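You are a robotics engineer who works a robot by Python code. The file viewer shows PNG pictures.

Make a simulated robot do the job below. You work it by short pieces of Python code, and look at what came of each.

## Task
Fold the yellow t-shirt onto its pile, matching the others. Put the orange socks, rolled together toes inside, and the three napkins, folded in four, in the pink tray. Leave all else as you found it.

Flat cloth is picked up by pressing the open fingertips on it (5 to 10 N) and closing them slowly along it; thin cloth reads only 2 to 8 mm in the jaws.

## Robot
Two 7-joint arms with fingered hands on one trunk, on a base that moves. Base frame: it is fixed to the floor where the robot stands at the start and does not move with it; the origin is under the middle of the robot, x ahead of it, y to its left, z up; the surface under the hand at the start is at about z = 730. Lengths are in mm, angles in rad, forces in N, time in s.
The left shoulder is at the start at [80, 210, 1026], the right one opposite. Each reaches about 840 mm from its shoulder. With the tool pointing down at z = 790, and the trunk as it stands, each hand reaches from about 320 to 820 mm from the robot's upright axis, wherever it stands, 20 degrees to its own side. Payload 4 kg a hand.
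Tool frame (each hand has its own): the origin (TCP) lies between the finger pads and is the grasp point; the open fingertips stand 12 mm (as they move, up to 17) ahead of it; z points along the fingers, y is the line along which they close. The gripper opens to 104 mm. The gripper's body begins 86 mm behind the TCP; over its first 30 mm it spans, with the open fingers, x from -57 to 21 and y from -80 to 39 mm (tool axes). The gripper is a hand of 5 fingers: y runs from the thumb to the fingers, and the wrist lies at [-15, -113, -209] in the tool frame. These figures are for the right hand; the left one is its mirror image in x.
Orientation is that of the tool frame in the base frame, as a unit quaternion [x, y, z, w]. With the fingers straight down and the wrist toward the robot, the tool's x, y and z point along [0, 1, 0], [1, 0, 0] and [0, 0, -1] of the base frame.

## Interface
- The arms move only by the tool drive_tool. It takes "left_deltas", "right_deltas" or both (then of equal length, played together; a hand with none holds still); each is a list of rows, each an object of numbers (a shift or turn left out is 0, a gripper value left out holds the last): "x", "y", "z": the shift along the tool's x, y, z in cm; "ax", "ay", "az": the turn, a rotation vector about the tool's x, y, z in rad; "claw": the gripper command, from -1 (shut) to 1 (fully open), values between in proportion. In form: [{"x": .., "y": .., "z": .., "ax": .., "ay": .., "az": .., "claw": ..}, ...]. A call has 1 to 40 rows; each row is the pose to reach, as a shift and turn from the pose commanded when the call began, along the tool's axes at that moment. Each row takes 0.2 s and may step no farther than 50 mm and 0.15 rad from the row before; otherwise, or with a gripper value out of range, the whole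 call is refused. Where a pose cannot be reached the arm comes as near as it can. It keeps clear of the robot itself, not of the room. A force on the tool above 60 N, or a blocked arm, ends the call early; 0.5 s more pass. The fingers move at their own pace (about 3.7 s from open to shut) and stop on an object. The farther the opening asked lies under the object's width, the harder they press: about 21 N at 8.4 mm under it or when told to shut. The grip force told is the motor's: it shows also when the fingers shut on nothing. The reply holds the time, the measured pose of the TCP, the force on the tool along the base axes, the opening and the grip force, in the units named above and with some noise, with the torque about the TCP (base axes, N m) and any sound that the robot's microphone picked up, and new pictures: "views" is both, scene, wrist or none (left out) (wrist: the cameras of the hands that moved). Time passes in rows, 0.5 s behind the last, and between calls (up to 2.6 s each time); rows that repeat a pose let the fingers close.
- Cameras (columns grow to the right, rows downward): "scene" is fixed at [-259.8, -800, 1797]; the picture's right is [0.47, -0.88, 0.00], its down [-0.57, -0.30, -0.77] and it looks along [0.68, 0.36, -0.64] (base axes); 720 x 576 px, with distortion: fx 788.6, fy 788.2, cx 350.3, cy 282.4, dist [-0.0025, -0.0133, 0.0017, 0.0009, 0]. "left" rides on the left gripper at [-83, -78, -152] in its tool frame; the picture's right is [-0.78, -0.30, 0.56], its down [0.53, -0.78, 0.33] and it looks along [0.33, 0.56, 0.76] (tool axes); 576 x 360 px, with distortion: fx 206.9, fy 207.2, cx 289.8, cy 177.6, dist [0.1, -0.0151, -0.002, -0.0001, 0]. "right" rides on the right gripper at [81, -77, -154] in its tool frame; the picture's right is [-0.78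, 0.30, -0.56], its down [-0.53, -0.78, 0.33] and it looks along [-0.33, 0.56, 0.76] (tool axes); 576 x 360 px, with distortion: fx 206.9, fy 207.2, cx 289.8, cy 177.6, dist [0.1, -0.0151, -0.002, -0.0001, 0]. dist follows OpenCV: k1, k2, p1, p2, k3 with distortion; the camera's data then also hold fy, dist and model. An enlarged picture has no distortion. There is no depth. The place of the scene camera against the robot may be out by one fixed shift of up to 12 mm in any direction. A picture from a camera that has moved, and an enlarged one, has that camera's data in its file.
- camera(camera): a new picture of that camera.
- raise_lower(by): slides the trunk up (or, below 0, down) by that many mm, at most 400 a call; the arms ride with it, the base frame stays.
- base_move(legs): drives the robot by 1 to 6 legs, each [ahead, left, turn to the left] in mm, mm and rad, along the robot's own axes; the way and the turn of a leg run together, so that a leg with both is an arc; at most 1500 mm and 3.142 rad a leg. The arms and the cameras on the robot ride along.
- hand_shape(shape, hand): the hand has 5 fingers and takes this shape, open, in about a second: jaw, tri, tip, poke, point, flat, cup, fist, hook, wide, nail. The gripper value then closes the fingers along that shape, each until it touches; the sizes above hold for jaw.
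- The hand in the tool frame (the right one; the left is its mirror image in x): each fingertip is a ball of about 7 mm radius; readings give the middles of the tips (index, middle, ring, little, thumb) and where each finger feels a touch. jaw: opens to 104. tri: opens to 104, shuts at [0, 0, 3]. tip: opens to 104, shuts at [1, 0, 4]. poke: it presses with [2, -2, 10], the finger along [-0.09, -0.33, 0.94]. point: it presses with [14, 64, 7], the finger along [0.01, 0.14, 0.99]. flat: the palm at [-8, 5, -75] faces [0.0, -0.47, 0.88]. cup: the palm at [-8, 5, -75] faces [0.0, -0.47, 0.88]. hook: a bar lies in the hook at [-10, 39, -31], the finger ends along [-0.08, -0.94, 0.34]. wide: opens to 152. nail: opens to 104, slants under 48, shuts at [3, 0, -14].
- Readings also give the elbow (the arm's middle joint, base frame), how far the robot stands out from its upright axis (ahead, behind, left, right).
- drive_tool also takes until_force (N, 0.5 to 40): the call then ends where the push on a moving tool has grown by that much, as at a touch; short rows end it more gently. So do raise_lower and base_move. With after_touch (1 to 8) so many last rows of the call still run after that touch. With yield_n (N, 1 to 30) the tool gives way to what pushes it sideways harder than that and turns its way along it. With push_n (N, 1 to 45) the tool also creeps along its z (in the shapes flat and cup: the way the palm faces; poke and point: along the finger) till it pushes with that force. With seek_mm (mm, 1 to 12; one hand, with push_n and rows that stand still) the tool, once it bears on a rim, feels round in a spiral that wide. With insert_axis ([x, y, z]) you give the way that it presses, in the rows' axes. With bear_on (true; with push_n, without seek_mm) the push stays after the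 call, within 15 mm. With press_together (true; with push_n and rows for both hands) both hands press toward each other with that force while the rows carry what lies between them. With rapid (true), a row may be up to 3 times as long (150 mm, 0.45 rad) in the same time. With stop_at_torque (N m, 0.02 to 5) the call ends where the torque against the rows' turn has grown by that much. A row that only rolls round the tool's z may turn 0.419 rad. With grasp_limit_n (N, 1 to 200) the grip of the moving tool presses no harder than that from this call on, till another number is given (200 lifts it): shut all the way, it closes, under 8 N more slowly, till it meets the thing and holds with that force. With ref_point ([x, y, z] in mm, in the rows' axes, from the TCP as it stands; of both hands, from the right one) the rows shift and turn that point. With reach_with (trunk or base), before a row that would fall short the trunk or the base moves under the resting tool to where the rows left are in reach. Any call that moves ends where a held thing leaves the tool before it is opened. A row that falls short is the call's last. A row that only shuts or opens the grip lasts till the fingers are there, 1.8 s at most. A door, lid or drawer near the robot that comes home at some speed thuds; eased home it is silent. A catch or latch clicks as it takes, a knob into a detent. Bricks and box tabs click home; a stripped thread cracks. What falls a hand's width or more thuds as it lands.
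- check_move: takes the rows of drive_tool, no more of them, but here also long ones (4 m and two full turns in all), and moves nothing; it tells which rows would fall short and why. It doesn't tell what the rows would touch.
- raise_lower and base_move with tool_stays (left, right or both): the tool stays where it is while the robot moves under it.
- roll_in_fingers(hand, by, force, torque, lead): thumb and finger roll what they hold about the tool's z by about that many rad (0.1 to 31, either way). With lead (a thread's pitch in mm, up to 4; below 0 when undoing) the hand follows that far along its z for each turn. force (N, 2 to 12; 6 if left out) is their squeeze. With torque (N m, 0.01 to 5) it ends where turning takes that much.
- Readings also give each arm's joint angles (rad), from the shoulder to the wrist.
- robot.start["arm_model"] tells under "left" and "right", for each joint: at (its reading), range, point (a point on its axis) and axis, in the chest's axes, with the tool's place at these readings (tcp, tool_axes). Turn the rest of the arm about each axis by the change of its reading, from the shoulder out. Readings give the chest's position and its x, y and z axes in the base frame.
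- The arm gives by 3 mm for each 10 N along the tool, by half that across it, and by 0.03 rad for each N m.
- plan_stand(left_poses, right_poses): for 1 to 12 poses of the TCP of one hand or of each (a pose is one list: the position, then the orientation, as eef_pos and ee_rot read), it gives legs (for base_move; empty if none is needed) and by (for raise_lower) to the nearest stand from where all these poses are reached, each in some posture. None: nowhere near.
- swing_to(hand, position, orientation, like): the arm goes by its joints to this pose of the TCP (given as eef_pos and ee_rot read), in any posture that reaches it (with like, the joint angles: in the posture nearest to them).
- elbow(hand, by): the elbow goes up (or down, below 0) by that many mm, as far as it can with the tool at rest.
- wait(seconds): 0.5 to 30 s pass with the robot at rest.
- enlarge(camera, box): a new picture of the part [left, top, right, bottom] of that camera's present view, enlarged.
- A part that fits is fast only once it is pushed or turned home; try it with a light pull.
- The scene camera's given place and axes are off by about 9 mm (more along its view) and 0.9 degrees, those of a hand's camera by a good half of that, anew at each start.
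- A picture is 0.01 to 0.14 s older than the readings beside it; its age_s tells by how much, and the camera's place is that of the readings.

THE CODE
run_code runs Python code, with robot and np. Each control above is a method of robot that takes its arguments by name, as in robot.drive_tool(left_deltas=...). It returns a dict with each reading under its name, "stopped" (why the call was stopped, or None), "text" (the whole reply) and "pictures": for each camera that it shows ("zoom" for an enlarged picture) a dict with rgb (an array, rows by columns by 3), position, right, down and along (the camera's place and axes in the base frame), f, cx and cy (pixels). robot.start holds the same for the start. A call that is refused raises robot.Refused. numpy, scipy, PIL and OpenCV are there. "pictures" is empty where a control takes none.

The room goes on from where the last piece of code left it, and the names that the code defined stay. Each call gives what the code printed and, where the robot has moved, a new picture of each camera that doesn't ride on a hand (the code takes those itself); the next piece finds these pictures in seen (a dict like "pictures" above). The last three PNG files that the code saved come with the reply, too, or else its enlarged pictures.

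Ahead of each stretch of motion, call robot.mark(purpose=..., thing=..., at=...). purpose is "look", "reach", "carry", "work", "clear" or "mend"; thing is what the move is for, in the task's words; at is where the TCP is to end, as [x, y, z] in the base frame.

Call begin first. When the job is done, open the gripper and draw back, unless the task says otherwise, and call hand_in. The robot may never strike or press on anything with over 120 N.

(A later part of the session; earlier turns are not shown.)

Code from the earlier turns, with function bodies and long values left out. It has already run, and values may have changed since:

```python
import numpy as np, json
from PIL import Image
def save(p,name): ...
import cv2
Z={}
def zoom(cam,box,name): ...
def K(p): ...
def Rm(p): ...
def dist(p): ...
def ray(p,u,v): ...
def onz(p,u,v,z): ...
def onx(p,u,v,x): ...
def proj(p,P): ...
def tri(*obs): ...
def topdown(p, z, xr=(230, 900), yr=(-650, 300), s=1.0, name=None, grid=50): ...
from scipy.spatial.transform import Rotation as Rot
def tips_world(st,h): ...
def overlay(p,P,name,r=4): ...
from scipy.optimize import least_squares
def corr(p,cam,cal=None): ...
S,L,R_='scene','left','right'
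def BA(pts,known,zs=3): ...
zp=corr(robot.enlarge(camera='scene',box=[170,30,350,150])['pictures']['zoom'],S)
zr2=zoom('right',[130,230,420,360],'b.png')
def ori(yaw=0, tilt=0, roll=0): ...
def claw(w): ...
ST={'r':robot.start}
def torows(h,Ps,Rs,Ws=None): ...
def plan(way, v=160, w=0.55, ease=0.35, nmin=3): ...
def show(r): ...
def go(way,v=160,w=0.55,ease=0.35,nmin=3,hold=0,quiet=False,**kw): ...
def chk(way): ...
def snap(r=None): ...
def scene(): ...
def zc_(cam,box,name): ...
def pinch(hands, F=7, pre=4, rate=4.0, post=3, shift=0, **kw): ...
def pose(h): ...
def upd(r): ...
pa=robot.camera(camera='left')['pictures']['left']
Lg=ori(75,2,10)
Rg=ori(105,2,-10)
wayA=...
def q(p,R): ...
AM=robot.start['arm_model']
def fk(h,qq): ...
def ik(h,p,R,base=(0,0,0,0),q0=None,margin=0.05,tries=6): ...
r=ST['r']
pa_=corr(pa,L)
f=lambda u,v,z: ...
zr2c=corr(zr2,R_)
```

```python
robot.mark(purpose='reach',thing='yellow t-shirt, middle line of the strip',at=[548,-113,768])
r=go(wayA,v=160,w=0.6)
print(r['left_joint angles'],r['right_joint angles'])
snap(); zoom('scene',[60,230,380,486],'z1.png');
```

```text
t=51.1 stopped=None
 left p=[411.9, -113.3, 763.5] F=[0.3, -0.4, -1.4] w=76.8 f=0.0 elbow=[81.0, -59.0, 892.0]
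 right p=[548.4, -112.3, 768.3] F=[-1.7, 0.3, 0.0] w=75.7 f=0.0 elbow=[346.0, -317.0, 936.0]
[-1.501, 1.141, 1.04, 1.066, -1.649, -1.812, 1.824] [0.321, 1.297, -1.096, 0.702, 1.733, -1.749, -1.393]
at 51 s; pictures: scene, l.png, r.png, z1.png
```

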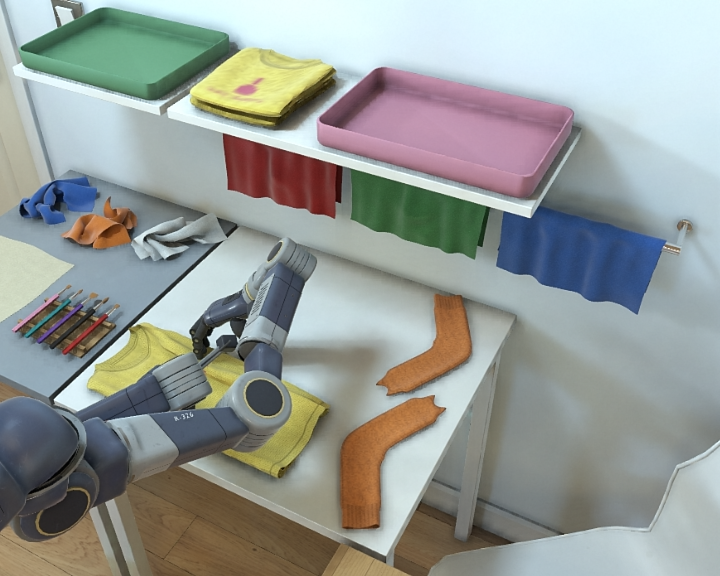

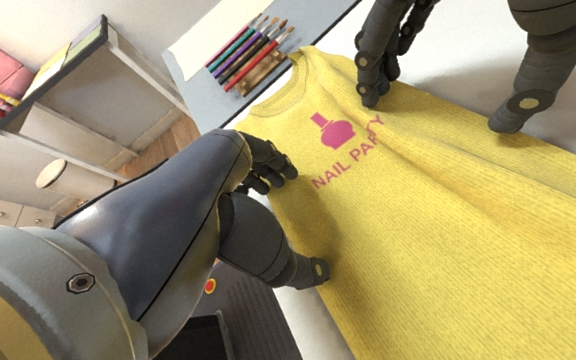

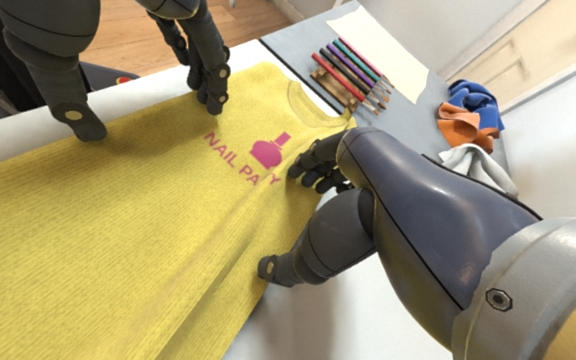

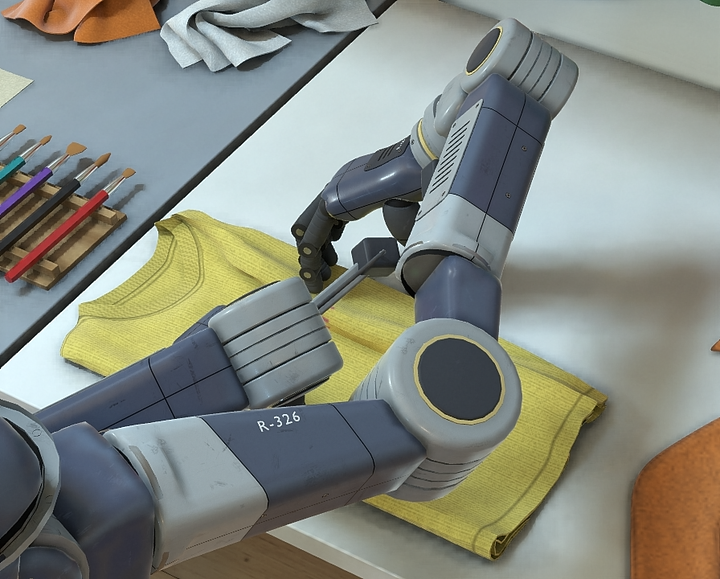

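```python
robot.mark(purpose='reach',thing='yellow t-shirt, pinch at the middle line',at=[545,-113,746])
r=pinch(['left','right'],F=8,pre=10,rate=4.2)
print(r['left_fingertips'],r['right_fingertips'])
snap(); zoom('scene',[60,230,380,486],'z1.png');
```

```text
t=60.2 stopped=None
 left p=[416.2, -112.1, 745.4] F=[0.1, 0.8, 7.4] w=12.8 f=21.0 elbow=[86.0, -55.0, 884.0]
 right p=[543.7, -110.7, 745.0] F=[-2.0, 2.3, 9.1] w=12.5 f=21.1 elbow=[341.0, -317.0, 922.0]
[[-7.3, 14.2, 3.8], [10.6, 14.3, 3.0], [27.8, 12.4, -1.5], [43.4, 12.1, -11.8], [-1.8, -5.3, 0.1]] [[6.0, 13.4, 3.7], [-10.3, 15.1, 3.4], [-28.1, 10.7, -0.1], [-43.3, 12.4, -12.2], [1.3, -2.6, -0.9]]
at 60 s; pictures: scene, l.png, r.png, z1.png
```

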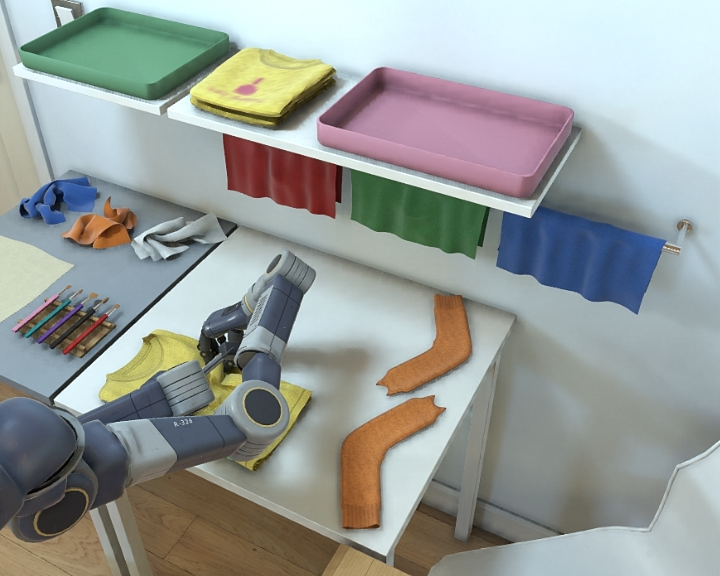

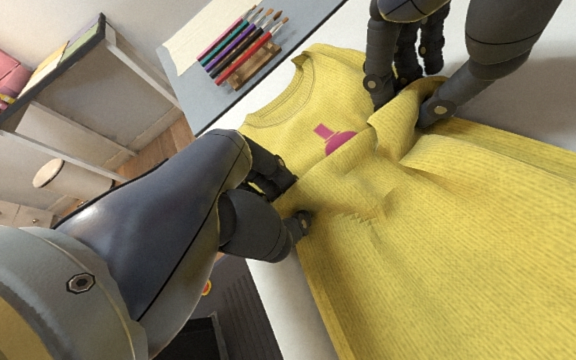

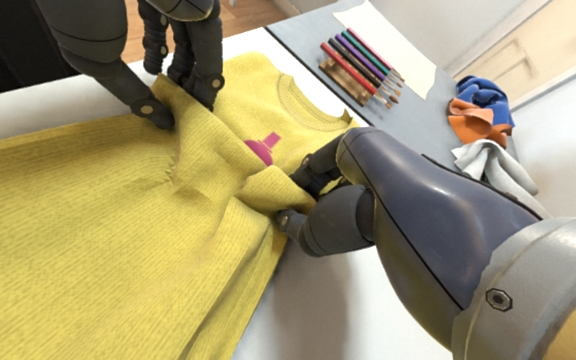

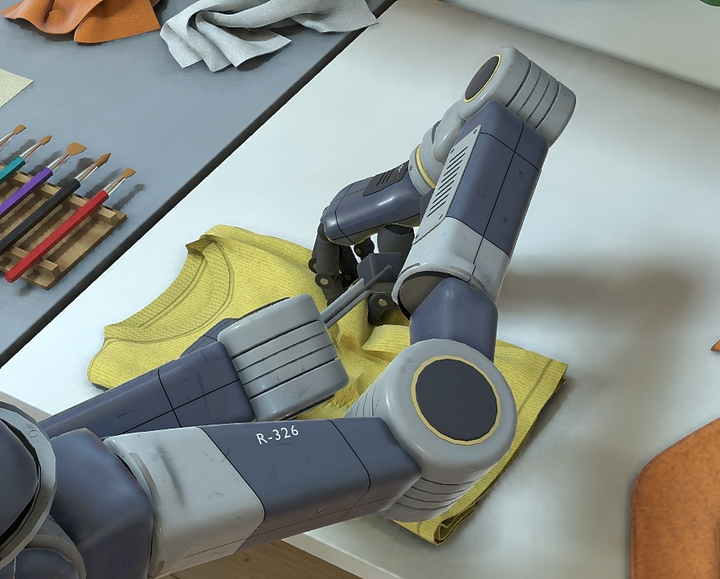

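```python
robot.mark(purpose='carry',thing='yellow t-shirt, lift so that it halves',at=[552,-111,965])
r=go({'left':[((413,-112,790),Lg),((412,-112,965),Lg)],'right':[((549,-111,790),Rg),((552,-111,965),Rg)]},v=110)
snap(); zoom('scene',[60,150,420,438],'z1.png');
```

```text
t=63.5 stopped=None
 left p=[413.7, -111.8, 964.0] F=[-0.7, -0.9, -1.2] w=12.1 f=20.7 elbow=[100.0, -90.0, 1016.0]
 right p=[552.0, -110.7, 965.1] F=[-0.9, 0.9, -0.4] w=11.2 f=21.0 elbow=[368.0, -294.0, 1043.0]
at 64 s; pictures: scene, l.png, r.png, z1.png
```

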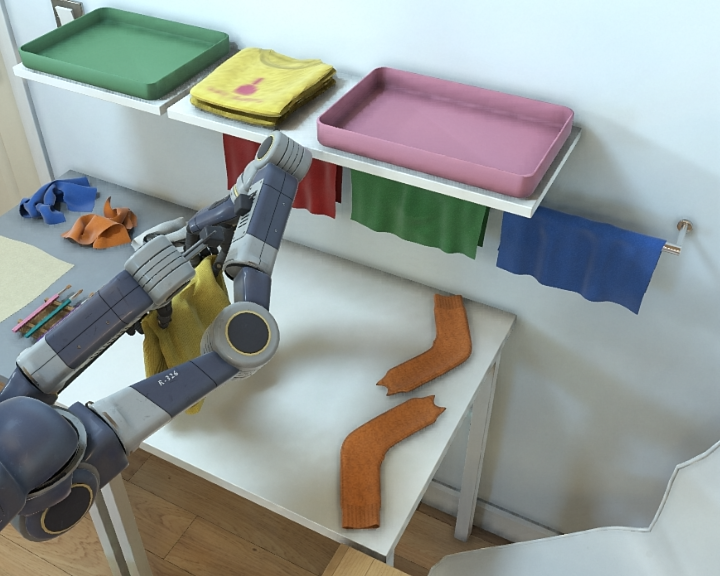

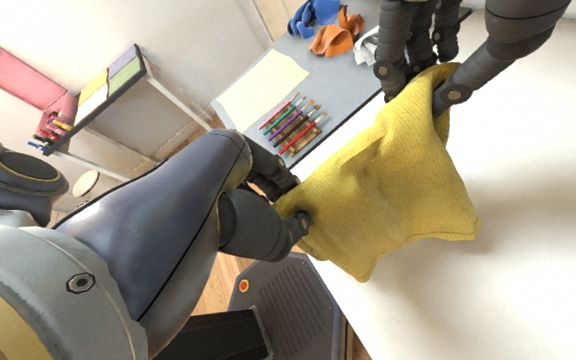

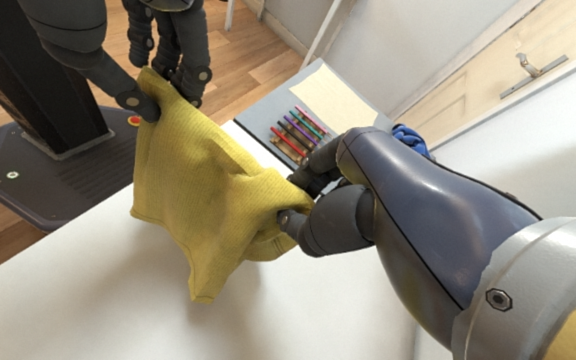

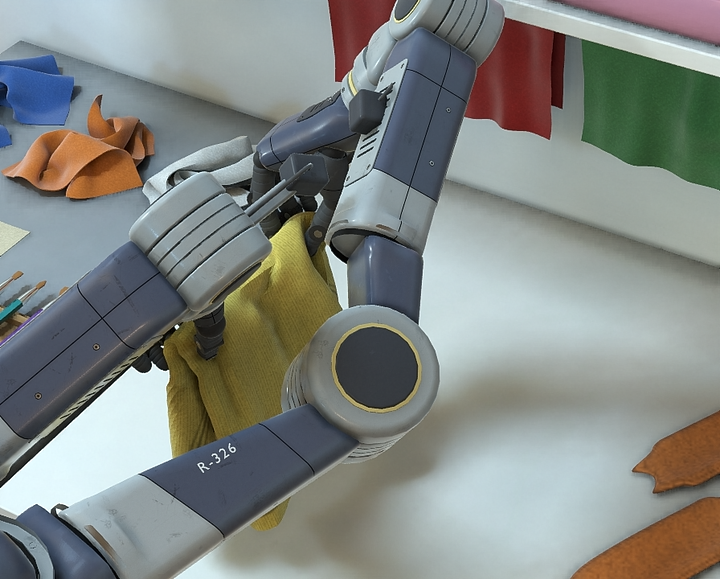

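```python
def pair(c,ang,sep,z,tilt=2,toe=15,roll=10):
    # ang: heading of the pair (0: left hand at +y)
    a=np.radians(ang); l=np.array([-np.sin(a),np.cos(a),0])*sep/2; c=np.array([c[0],c[1],z],float)
    return (c+l,ori(ang-toe,tilt,roll)),(c-l,ori(ang+toe,tilt,-roll))
def pairs(ls): 
    return {'left':[a for a,b in ls],'right':[b for a,b in ls]}
way=pairs([pair((478,-108),68,141,970),pair((478,-100),45,144,978),pair((480,-85),22,147,986),pair((484,-63),0,150,995,tilt=8)])
chk(way)
robot.mark(purpose='carry',thing='yellow t-shirt, to its pile',at=[484,-138,995])
r=go(way,v=110,w=0.5)
snap(); zoom('scene',[60,150,420,438],'z1.png');
```

```text
left hand would fall short: row 1 (row 1: the arm would meet the other arm; short by 6.0 mm and 0.07 rad; another posture of the arm reaches the last pose; with reach_with the robot looks for a place from which the rows are in reach)
right hand would fall short: row 3 (row 3: the arm would meet the other arm; short by 12.0 mm and 0.209 rad; the last pose is in reach with the trunk moved by -150.0 mm; with reach_with the robot looks for a place from which the rows are in reach)
left fingertips at the last pose, as now bent (base frame): [[495.0, 1.0, 995.0], [500.0, 18.0, 993.0], [500.0, 35.0, 993.0], [505.0, 52.0, 1001.0], [478.0, 11.0, 995.0]]
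right fingertips at the last pose, as now bent (base frame): [[495.0, -127.0, 993.0], [501.0, -144.0, 992.0], [501.0, -162.0, 991.0], [505.0, -178.0, 1000.0], [480.0, -138.0, 994.0]]
t=65.3 stopped=None
 left p=[412.2, -87.9, 968.5] F=[-0.6, -0.7, -1.2] w=11.9 f=20.8 elbow=[73.0, -88.0, 989.0]
 right p=[547.7, -124.9, 966.6] F=[-1.0, 1.3, -0.7] w=11.2 f=20.8 elbow=[353.0, -337.0, 1027.0]
  ! left off by 125.8 mm 1.272 rad
  ! right off by 71.0 mm 1.350 rad
at 66 s; pictures: scene, l.png, r.png, z1.png
```

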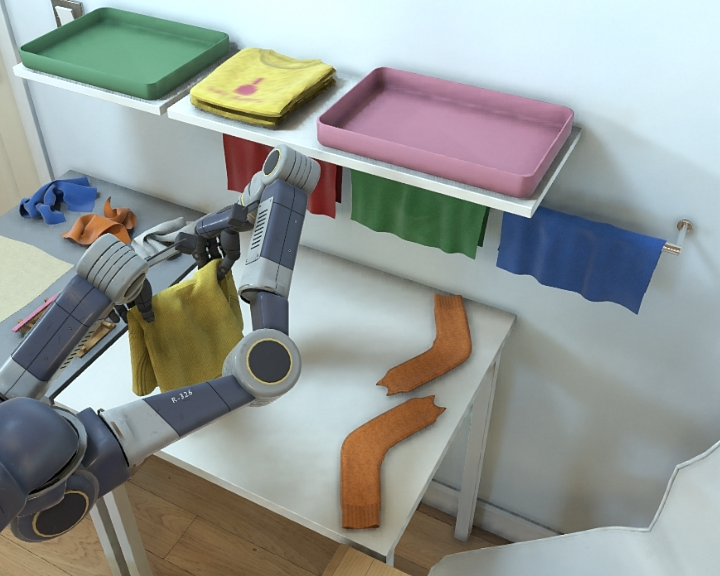

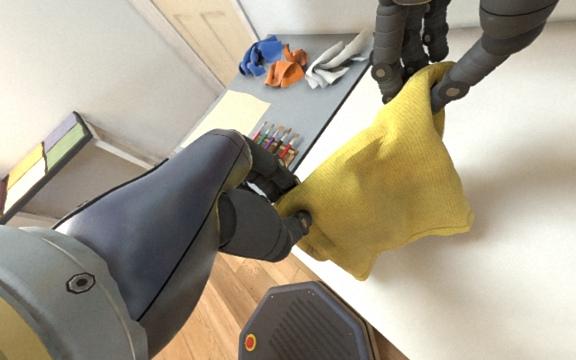

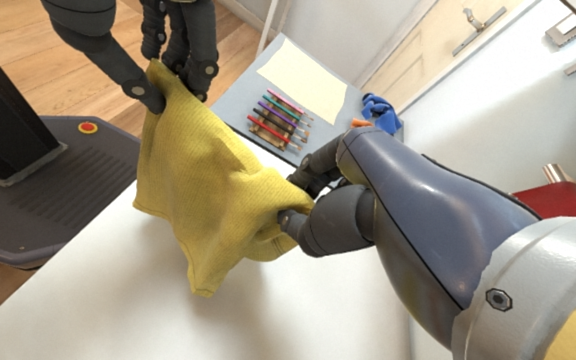

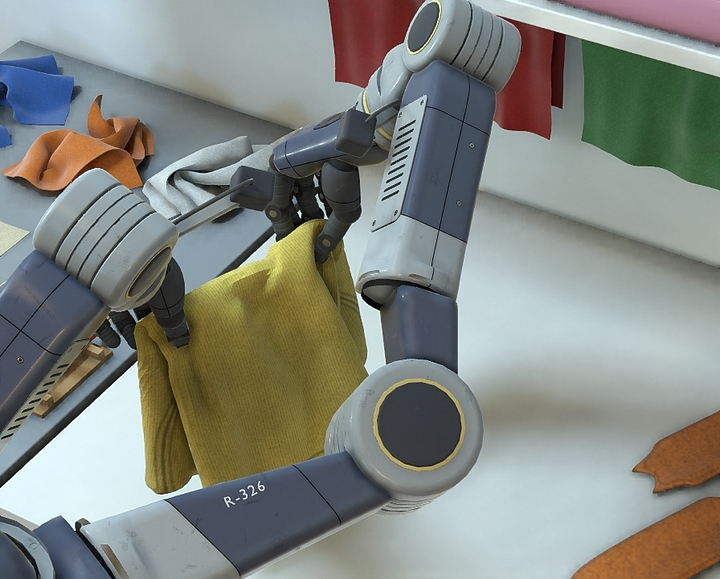

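```python
print(r['text'])
def chk(way,verbose=True):
    args={}
    for h,wp in way.items():
        Ps=[];Rs=[];p,R=pose(h)
        for q_ in wp:
            q_=list(q_)+[None]*2; p=p if q_[0] is None else q_[0]; R=R if q_[1] is None else q_[1]; Ps.append(p);Rs.append(R)
        args[h+'_deltas']=torows(h,Ps,Rs)
    r=robot.check_move(**args); ok='every row is in reach' in r['text']
    if verbose: print('OK' if ok else '\n'.join(l for l in r['text'].split('\n') if 'fingertips' not in l))
    return ok
for toe,roll in((15,10),(15,18),(20,20),(10,25)):
    print(toe,roll); chk(pairs([pair((478,-104),68,141,970,toe=toe,roll=roll),pair((478,-100),45,144,978,toe=toe,roll=roll),pair((480,-85),22,147,986,toe=toe,roll=roll),pair((484,-63),0,150,995,tilt=8,toe=toe,roll=roll)]))
```

```text
clock: 65.3
left_eef_pos: [412.2, -87.9, 968.5]
left_ee_rot: [0.279, 0.956, -0.008, 0.087]
left_ft_force: [-0.6, -0.7, -1.2]
left_ft_torque: [0.03, -0.24, -0.13]
left_gripper_width: 11.9
left_finger_force: 20.8
left_shape: jaw
left_fingertips: [[-7.3, 14.2, 3.8], [10.6, 14.3, 3.0], [27.0, 10.1, -0.9], [43.3, 11.6, -12.1], [-2.6, -5.7, 1.0]]
left_joint angles: [-1.541, 1.492, 0.881, 1.286, -1.913, -1.822, 1.154]
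left_elbow: [73.0, -88.0, 989.0]
right_eef_pos: [547.7, -124.9, 966.6]
right_ee_rot: [-0.02, 0.996, 0.015, -0.088]
right_ft_force: [-1.0, 1.3, -0.7]
right_ft_torque: [-0.39, 0.07, -0.22]
right_gripper_width: 11.2
right_finger_force: 20.8
right_shape: jaw
right_fingertips: [[6.7, 12.9, 3.8], [-11.1, 14.2, 3.2], [-27.8, 10.3, 0.3], [-43.1, 11.8, -12.0], [1.3, -3.0, 0.5]]
right_joint angles: [0.382, 1.618, -0.941, 0.773, 1.864, -1.89, -0.958]
right_elbow: [353.0, -337.0, 1027.0]
right hand out of reach, approached as far as the arm can: row 4 (row 4: the arm would meet the other arm; short by 5.0 mm and 0.07 rad)
left joints allow a turn about the tool's z of: [0.349, -0.349]
right joints allow a turn about the tool's z of: [0.0, -0.349]
trunk travel left (down, up): [-401.0, 439.0]
robot x, y, heading: [-2.1, 1.6, -0.006]
stands out: [660.0, 270.0, 280.0, 410.0]
chest position: [2.8, -1.3, 1024.7]
chest axes: [[1.0, 0.0001, -0.0027], [0.0, 1.0, 0.0013], [0.0027, -0.0013, 1.0]]
15 10
OK
15 18
OK
20 20
OK
10 25
OK
at 68 s; pictures: scene
```

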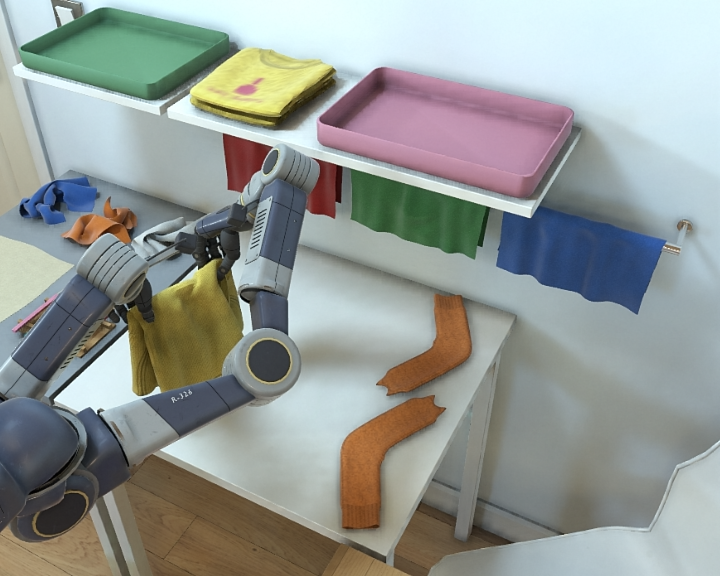

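```python
def chkplan(way,v=160,w=0.55,ease=0.35,verbose=True):
    out=plan(way,v,w,ease); N=len(next(iter(out.values()))[0]); idx=np.unique(np.linspace(0,N-1,min(N,40)).round().astype(int))
    r=robot.check_move(**{h+'_deltas':torows(h,P[idx],Rs[idx]) for h,(P,Rs,W) in out.items()}); ok='every row is in reach' in r['text']
    if verbose and not ok: print('\n'.join(l for l in r['text'].split('\n') if 'fingertips' not in l))
    return ok
def sgo(way,v=160,w=0.55,ease=0.35,**kw):
    if not chkplan(way,v,w,ease): raise RuntimeError('not in reach')
    return go(way,v,w,ease,**kw)
way=pairs([pair((478,-102),60,143,971,tilt=5,roll=14),pair((480,-98),42,145,976,tilt=10,roll=15),pair((484,-85),21,148,982,tilt=15,roll=15),pair((490,-63),0,150,990,tilt=20,roll=14)])
robot.mark(purpose='carry',thing='yellow t-shirt, to its pile',at=[490,-138,990])
r=sgo(way,v=110,w=0.45)
snap(); zoom('scene',[60,150,420,438],'z1.png');
```

```text
t=72.6 stopped=None
 left p=[490.5, 11.8, 990.5] F=[0.2, -0.2, -0.6] w=7.9 f=20.9 elbow=[159.0, -79.0, 1003.0]
 right p=[489.2, -138.3, 990.1] F=[0.0, -0.5, 0.1] w=11.0 f=21.2 elbow=[228.0, -465.0, 966.0]
at 73 s; pictures: scene, l.png, r.png, z1.png
```

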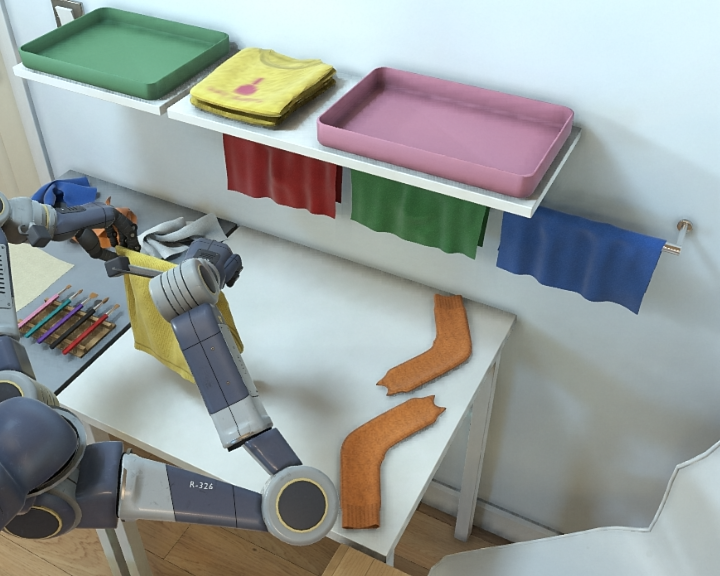

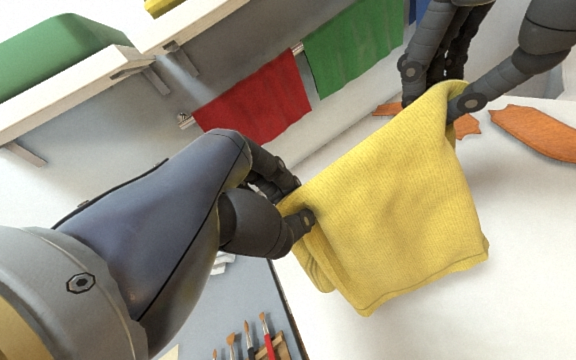

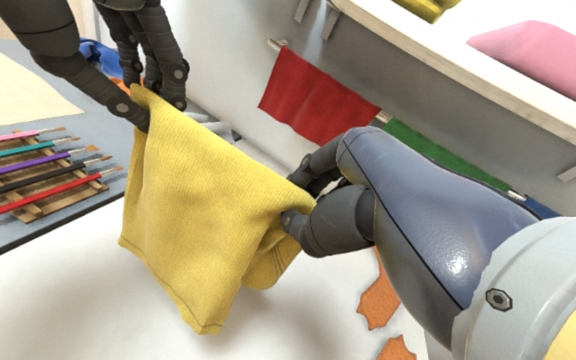

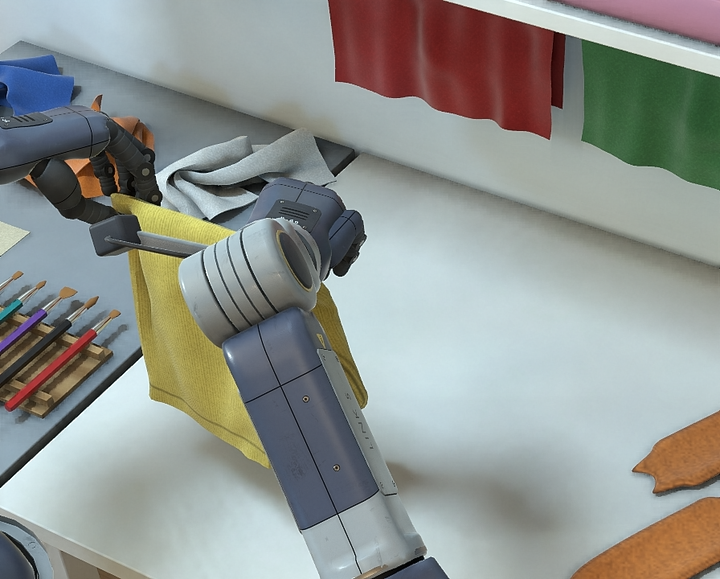

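```python
z=corr(Z['z1.png'],S)
print('hemL',tri((Z['left'],365,316),(Z['right'],120,243),(z,152,398)),'hemR',tri((Z['left'],487,259),(Z['right'],218,334)))
print('shR',tri((Z['right'],266,290),(z,366,402)))
V1=dict(left=Z['left'],right=Z['right'])
robot.mark(purpose='carry',thing='yellow t-shirt, to its pile',at=[600,-288,1390])
r=upd(robot.raise_lower(by=400)); show(r)
r=upd(robot.base_move(legs=[[110,-150,0.0]])); show(r); print(r['robot x, y, heading'],r['chest position'],r['trunk travel left (down, up)'])
snap(); zoom('scene',[120,0,480,288],'z1.png');
```

```text
hemL (array([465.3,  14.5, 804.5]), [0.9, 1.2, 0.3]) hemR (array([ 452.7, -154.1,  778. ]), [4.6, 4.6])
shR (array([ 513.8, -177.9,  837.1]), [7.5, 7.5])
t=78.2 stopped=None
 left p=[490.6, 11.5, 1390.3] F=[-0.6, 0.7, -1.0] w=7.7 f=20.8 elbow=[159.0, -79.0, 1401.0]
 right p=[490.1, -138.5, 1389.4] F=[-0.2, 1.6, 1.6] w=11.0 f=21.3 elbow=[227.0, -466.0, 1368.0]
t=80.3 stopped=None
 left p=[601.4, -143.2, 1389.6] F=[0.5, -1.0, 0.4] w=7.7 f=21.2 elbow=[269.0, -231.0, 1401.0]
 right p=[601.0, -292.9, 1389.2] F=[0.4, 0.0, -1.4] w=11.0 f=20.9 elbow=[336.0, -618.0, 1369.0]
[109.3, -150.5, 0.002] [114.4, -156.3, 1426.0] [-801.0, 39.0]
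at 81 s; pictures: scene, l.png, r.png, z1.png
```

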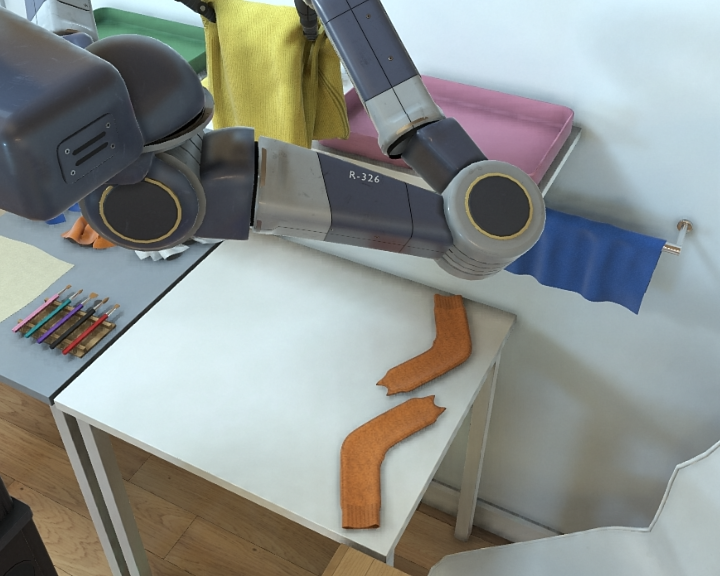

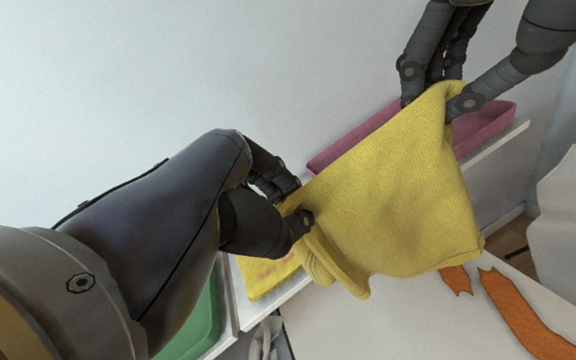

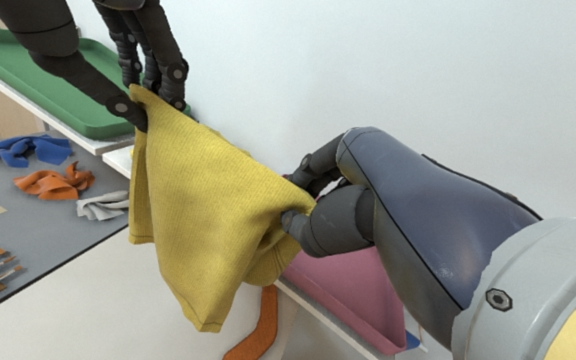

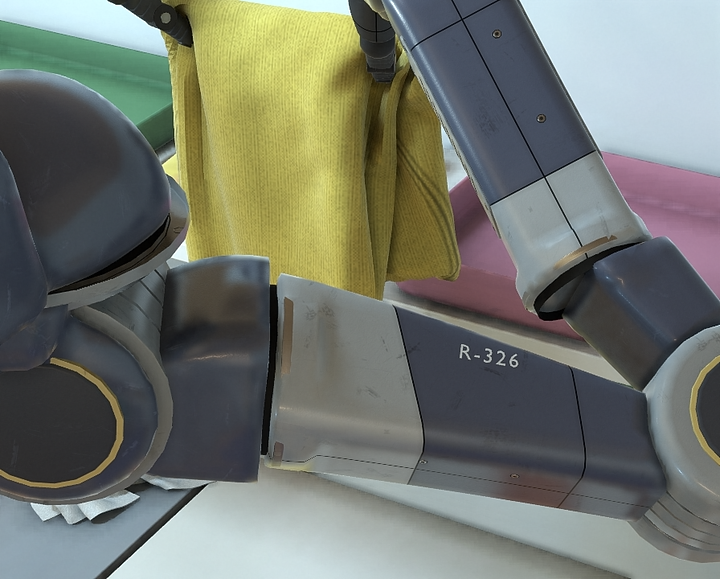

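```python
zc_('left',[220,190,400,330],'z1.png'); zc_('right',[90,130,330,350],'z2.png'); zc_('scene',[190,0,370,170],'z3.png');
```

```text
at 83 s; pictures: z1.png, z2.png, z3.png
```

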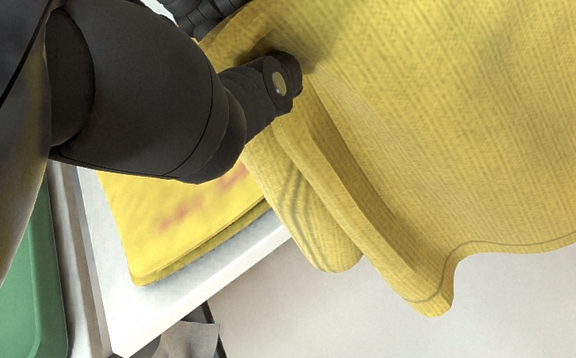

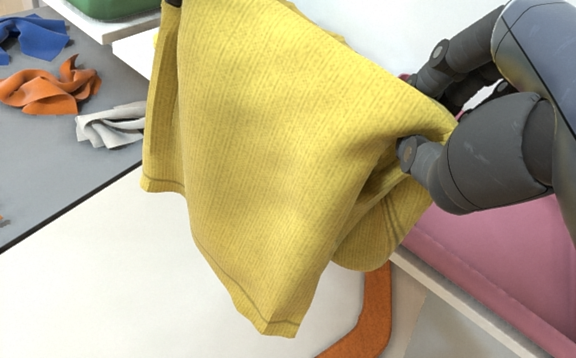

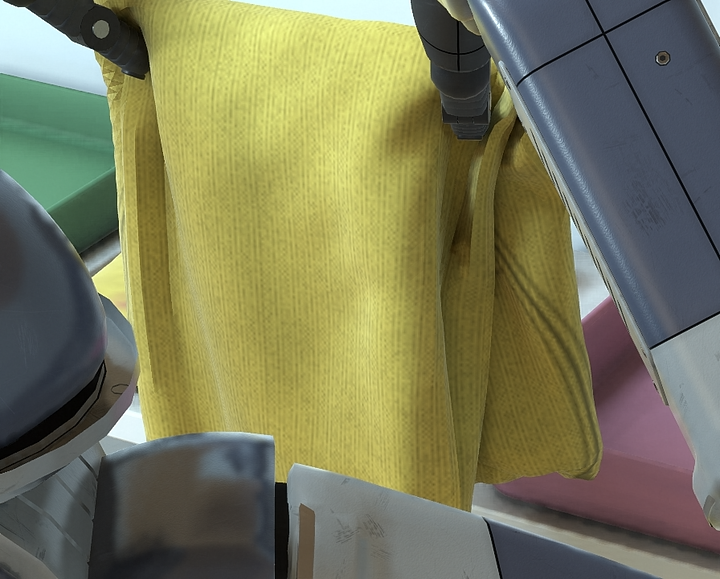

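```python
a,b,c=Z['z1.png'],Z['z2.png'],Z['z3.png']
print('pile top FL',tri((a,131,272),(zp,82,297)),'pile base FL',tri((a,138,285),(zp,84,342)),'shelf FL',tri((a,111,349),(zp,-8,368)))
print('hemL',tri((a,440,317),(b,141,190)),'shR',tri((b,365,271),(c,595,477)))
lc=corr(robot.camera(camera='left')['pictures']['left'],L); save(lc,'l.png')
print('hemR',tri((lc,483,252),(b,295,336)))
o,d=ray(a,335,272); print('shL',[(o+d*(x-o[0])/d[0]).round() for x in (600,620,640)])
print('text',tri((a,165,226),(zp,150,285)))
```

```text
pile top FL (array([ 706.6,    9.1, 1193.1]), [1.2, 1.2]) pile base FL (array([ 713.6,   18.1, 1167.1]), [0.7, 0.7]) shelf FL (array([ 693.8,   53.6, 1155.6]), [0.6, 0.6])
hemL (array([ 572.2, -143.9, 1208.1]), [1.1, 1.1]) shR (array([ 617.2, -328.9, 1231.8]), [6.0, 6.0])
hemR (array([ 563.2, -307.1, 1186.2]), [0.2, 0.2])
shL [array([ 600., -116., 1249.]), array([ 620., -111., 1208.]), array([ 640., -107., 1166.])]
text (array([ 708.5,  -27.4, 1206.7]), [2.7, 2.7])
at 83 s; pictures: l.png
```

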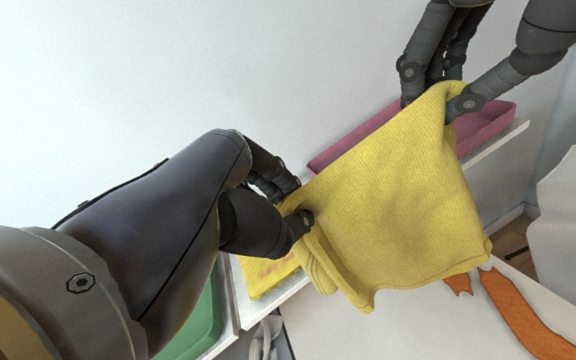

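```python
way=pairs([pair((640,-170),0,150,1418,tilt=32,roll=13),pair((730,-95),0,150,1424,tilt=48,roll=12),pair((830,-66),0,150,1420,tilt=62,roll=12)])
robot.mark(purpose='carry',thing='yellow t-shirt, to its pile',at=[830,-141,1420])
r=sgo(way,v=110,w=0.45,ease=0.6,hold=3)
snap(); zoom('scene',[170,0,420,200],'z1.png');
```

```text
t=87.5 stopped=None
 left p=[827.5, 10.7, 1421.4] F=[-1.7, 0.0, -0.2] w=7.3 f=20.6 elbow=[434.0, -114.1, 1393.0]
 right p=[828.3, -138.8, 1421.0] F=[-0.1, -1.1, -0.4] w=11.0 f=20.8 elbow=[438.0, -461.0, 1289.0]
at 88 s; pictures: scene, l.png, r.png, z1.png
```

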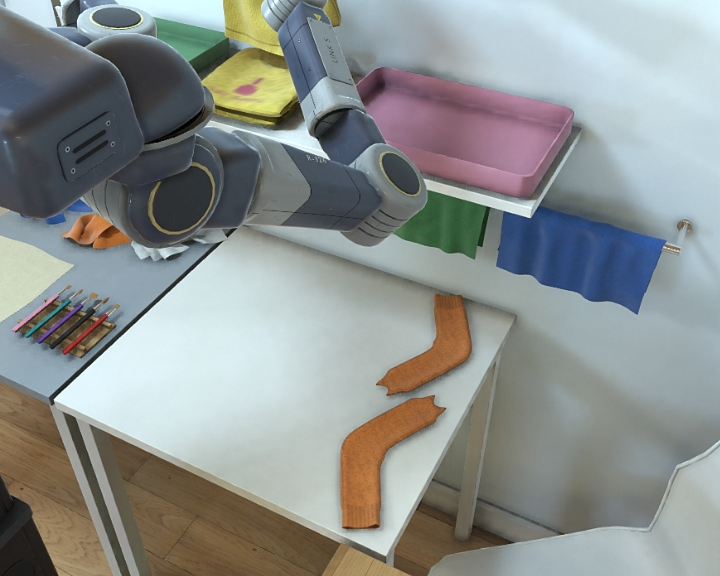

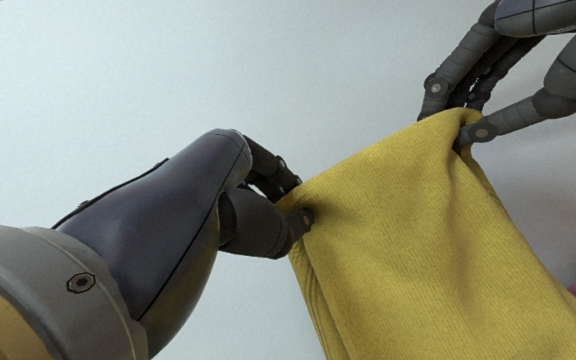

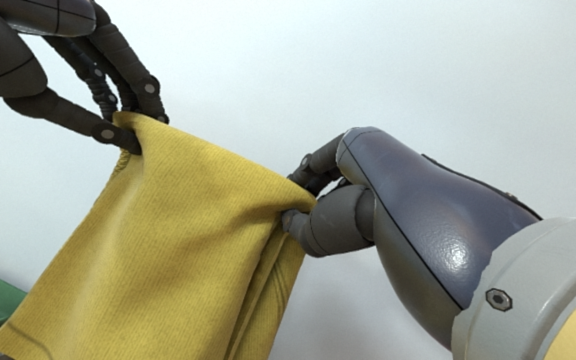

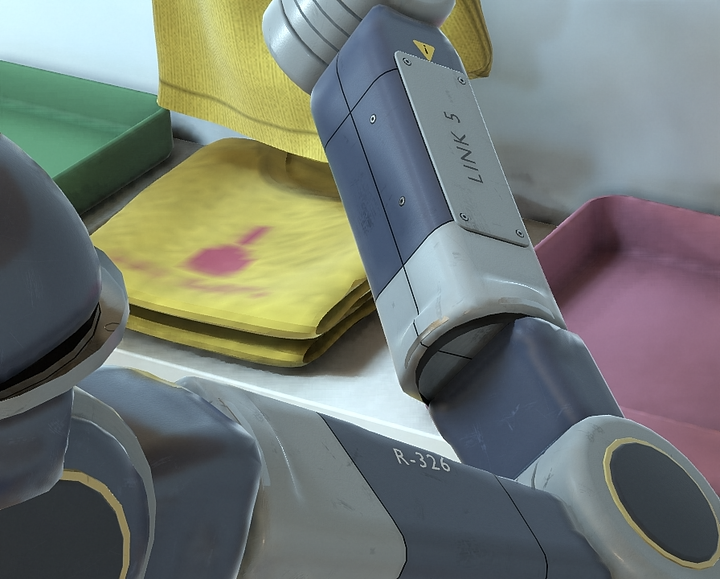

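```python
z=zc_('scene',[170,0,420,200],'z1.png')
def ony(p,u,v,y):
    o,d=ray(p,u,v); return o+d*(y-o[1])/d[1]
for y in (0,10,20): print('hemL',ony(z,159,106,y).round())
for y in (-160,-170,-180): print('shR',ony(z,490,76,y).round())
rc=corr(robot.camera(camera='right')['pictures']['right'],R_); save(rc,'r.png')
print(tri((z,158,88),(rc,5,325)))
```

```text
hemL [ 803.    0. 1254.]
hemL [ 816.   10. 1248.]
hemL [ 830.   20. 1241.]
shR [ 916. -160. 1261.]
shR [ 898. -170. 1270.]
shR [ 879. -180. 1278.]
(array([ 827.3,   18.8, 1253.2]), [1.0, 1.0])
at 88 s; pictures: z1.png, r.png
```

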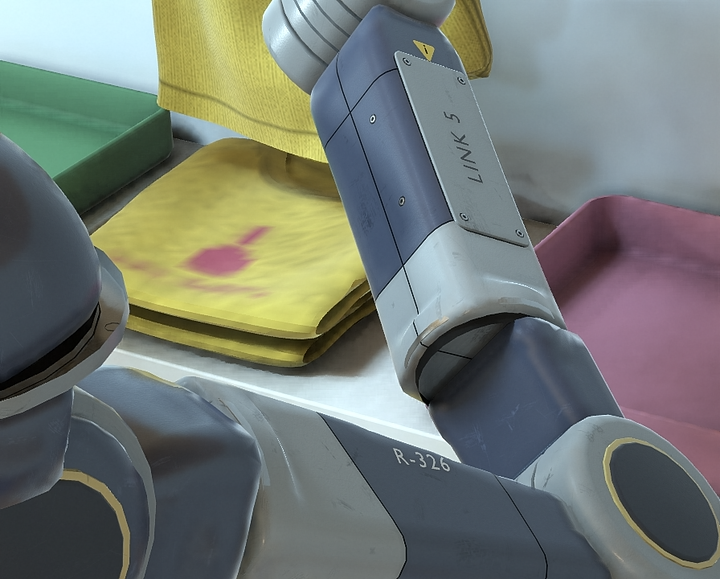

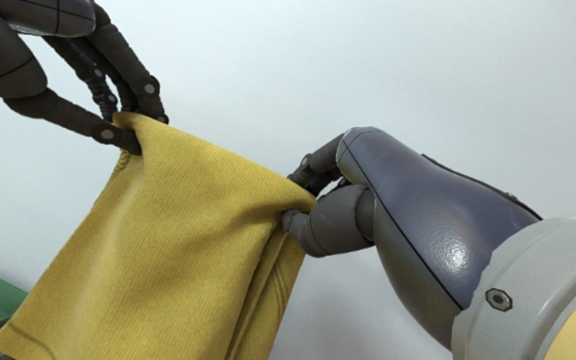

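```python
prof=[(890,1416,62),(914,1402,62),(910,1386,62),(868,1373,62),(815,1346,58),(770,1302,52),(744,1258,45),(734,1228,40)]
way=pairs([pair((x,-68),0,150,z,tilt=t,roll=12) for x,z,t in prof])
robot.mark(purpose='carry',thing='yellow t-shirt, lay it on its pile',at=[734,-143,1228])
assert chkplan(way,v=80)
r=go({h:w[:5] for h,w in way.items()},v=80,ease=0.4)
snap(); zc_('scene',[170,0,420,200],'z1.png');
```

```text
t=92.0 stopped=None
 left p=[815.8, 7.8, 1345.3] F=[-2.0, 1.0, 1.3] w=7.3 f=21.0 elbow=[425.0, -116.0, 1360.0]
 right p=[815.0, -142.8, 1345.7] F=[1.7, -1.0, -0.5] w=11.0 f=21.3 elbow=[408.0, -459.0, 1245.0]
at 92 s; pictures: scene, l.png, r.png, z1.png
```

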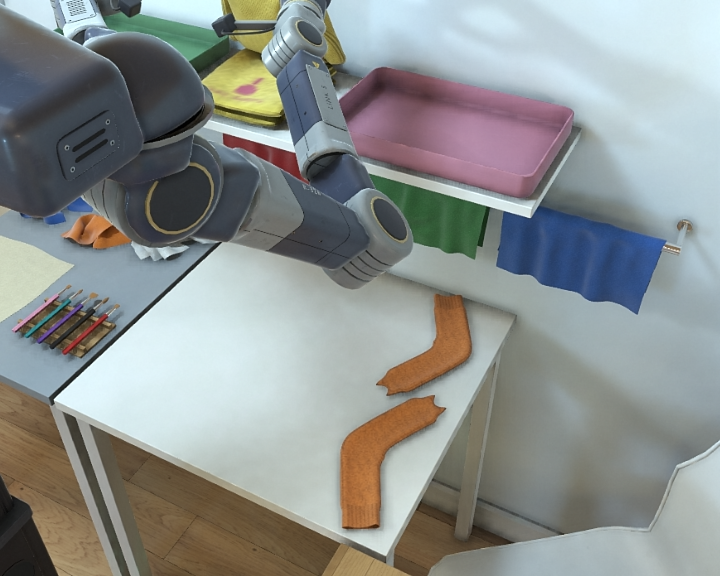

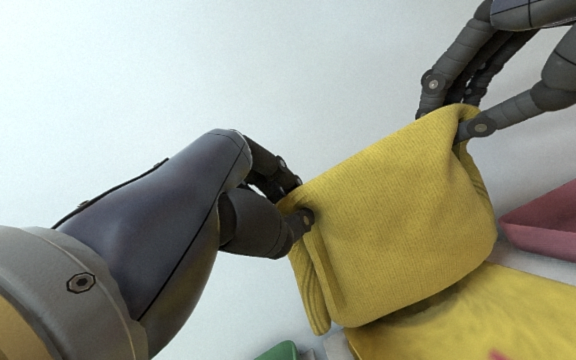

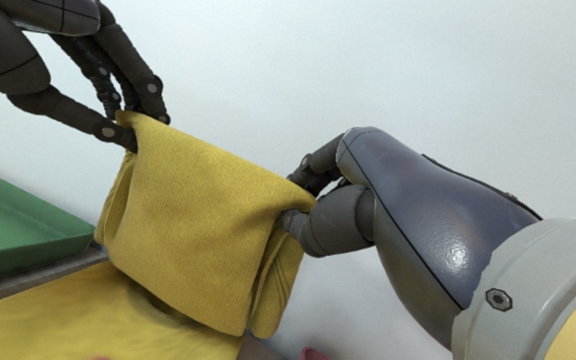

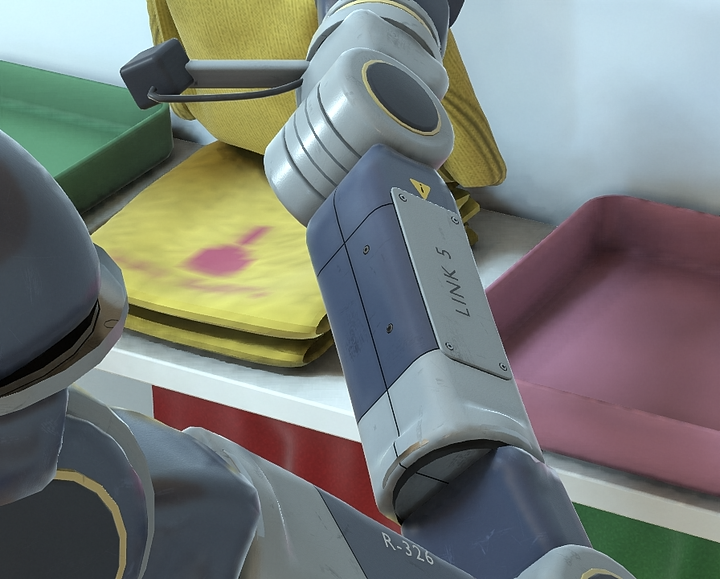

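```python
z=Z['z1.png']
print('shR',tri((Z['right'],268,337),(z,500,183)),'shL',tri((Z['left'],321,335),(z,186,119)),tri((Z['left'],321,335),(Z['right'],97,240)))
print('pile corner BR',tri((Z['left'],490,264),(zp,652,195)))
zc_('left',[270,200,430,360],'z2.png');zc_('right',[170,200,330,360],'z3.png');
```

```text
shR (array([ 883. , -182.9, 1209.7]), [2.6, 2.6]) shL (array([ 884.5,   41.4, 1208.1]), [0.1, 0.1]) (array([ 872.9,   40.2, 1215.7]), [0.0, 0.0])
pile corner BR (array([ 878. , -163.4, 1197.8]), [6.3, 6.3])
at 92 s; pictures: z2.png, z3.png
```

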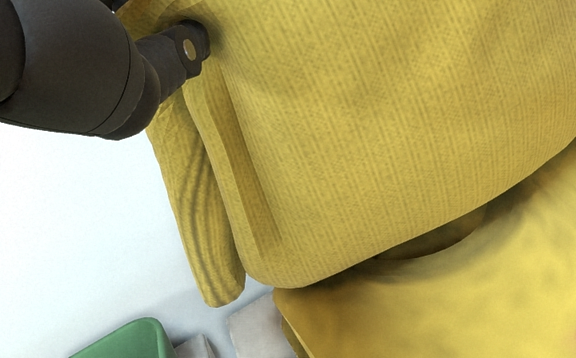

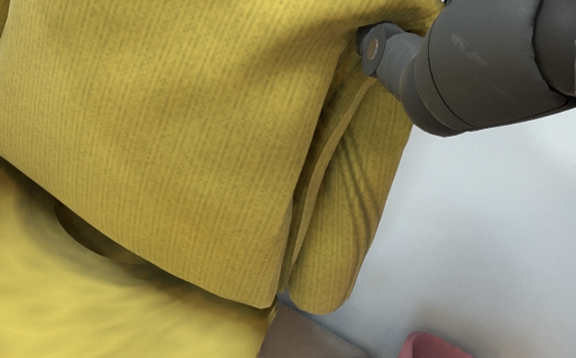

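```python
r=go({h:w[5:] for h,w in way.items()},v=70,ease=0.4)
snap(); zc_('scene',[170,10,380,170],'z1.png');
```

```text
t=95.1 stopped=None
 left p=[733.1, 6.6, 1228.4] F=[-0.4, 0.2, 0.3] w=7.0 f=21.3 elbow=[386.0, -141.0, 1316.0]
 right p=[732.7, -143.6, 1228.8] F=[1.1, -1.2, -0.6] w=11.0 f=21.1 elbow=[367.0, -485.1, 1217.0]
at 95 s; pictures: scene, l.png, r.png, z1.png
```

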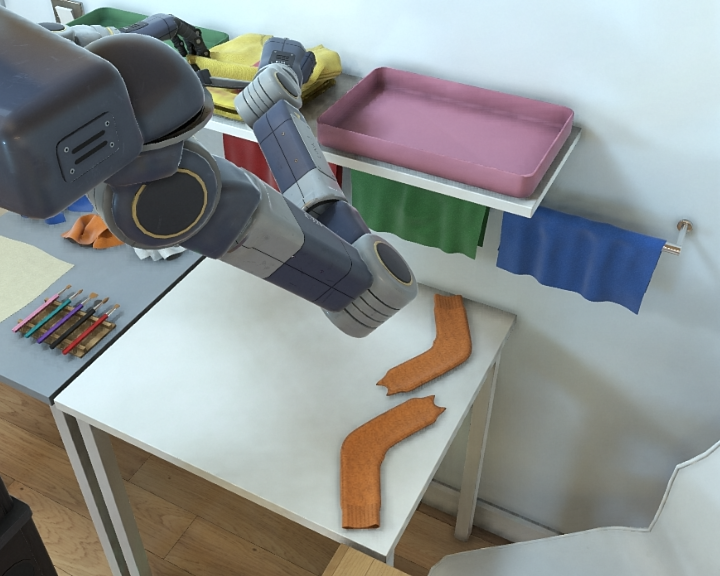

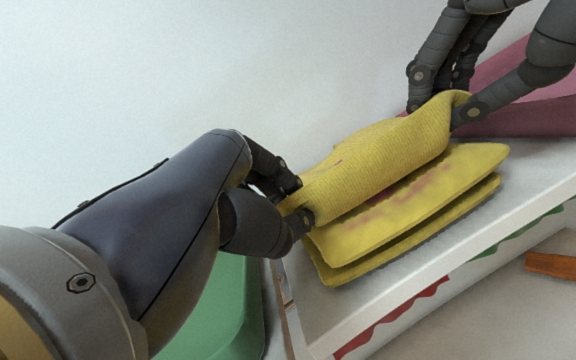

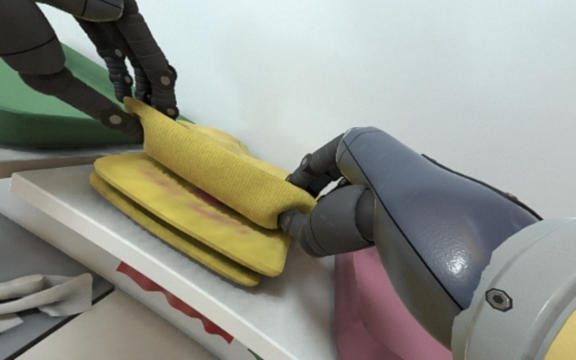

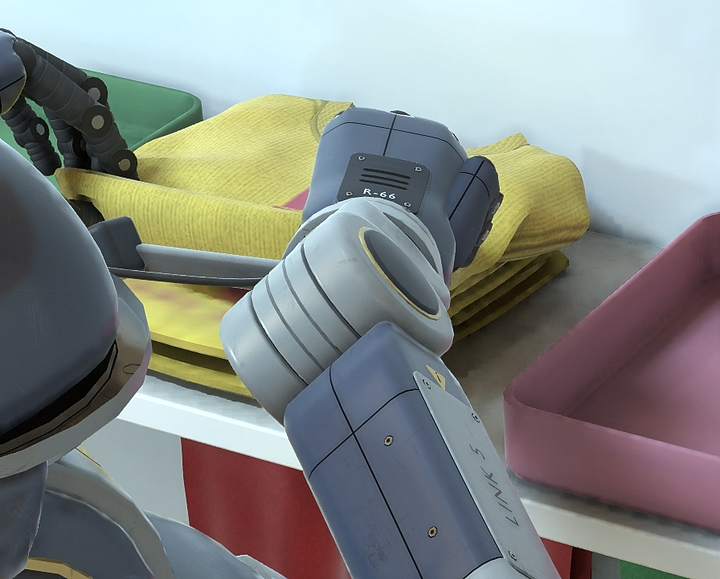

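```python
z=Z['z1.png']
for zz in (1205,1215,1225): print(zz,'tipR',onz(z,521,133,zz).round(),'tipL',onz(z,352,103,zz).round(),'shR',onz(z,586,200,zz).round(),'shL',onz(z,255,98,zz).round())
print('pile FL',tri((Z['left'],330,265),(Z['right'],96,162)),'FR',tri((Z['left'],508,149),(Z['right'],279,273)))
print('low FL',tri((Z['left'],330,285),(Z['right'],91,180)),'FR',tri((Z['left'],501,178),(Z['right'],256,284)))
print('fold L',tri((Z['right'],125,99),(z,56,171)))
```

```text
1205 tipR [ 950. -104. 1205.] tipL [ 942.   -4. 1205.] shR [ 893. -174. 1205.] shL [ 924.   47. 1205.]
1215 tipR [ 929. -116. 1215.] tipL [ 922.  -17. 1215.] shR [ 873. -184. 1215.] shL [ 904.   32. 1215.]
1225 tipR [ 909. -127. 1225.] tipL [ 902.  -30. 1225.] shR [ 854. -195. 1225.] shL [ 884.   18. 1225.]
pile FL (array([ 697.7,    5.7, 1197. ]), [0.1, 0.1]) FR (array([ 704.1, -161.4, 1194.7]), [0.5, 0.5])
low FL (array([ 706. ,   13.6, 1173.9]), [0.9, 0.9]) FR (array([ 705.1, -150.6, 1173.8]), [0.7, 0.7])
fold L (array([ 727.9,   27.7, 1243.4]), [1.1, 1.1])
at 95 s; pictures: none, as the robot has not moved
```

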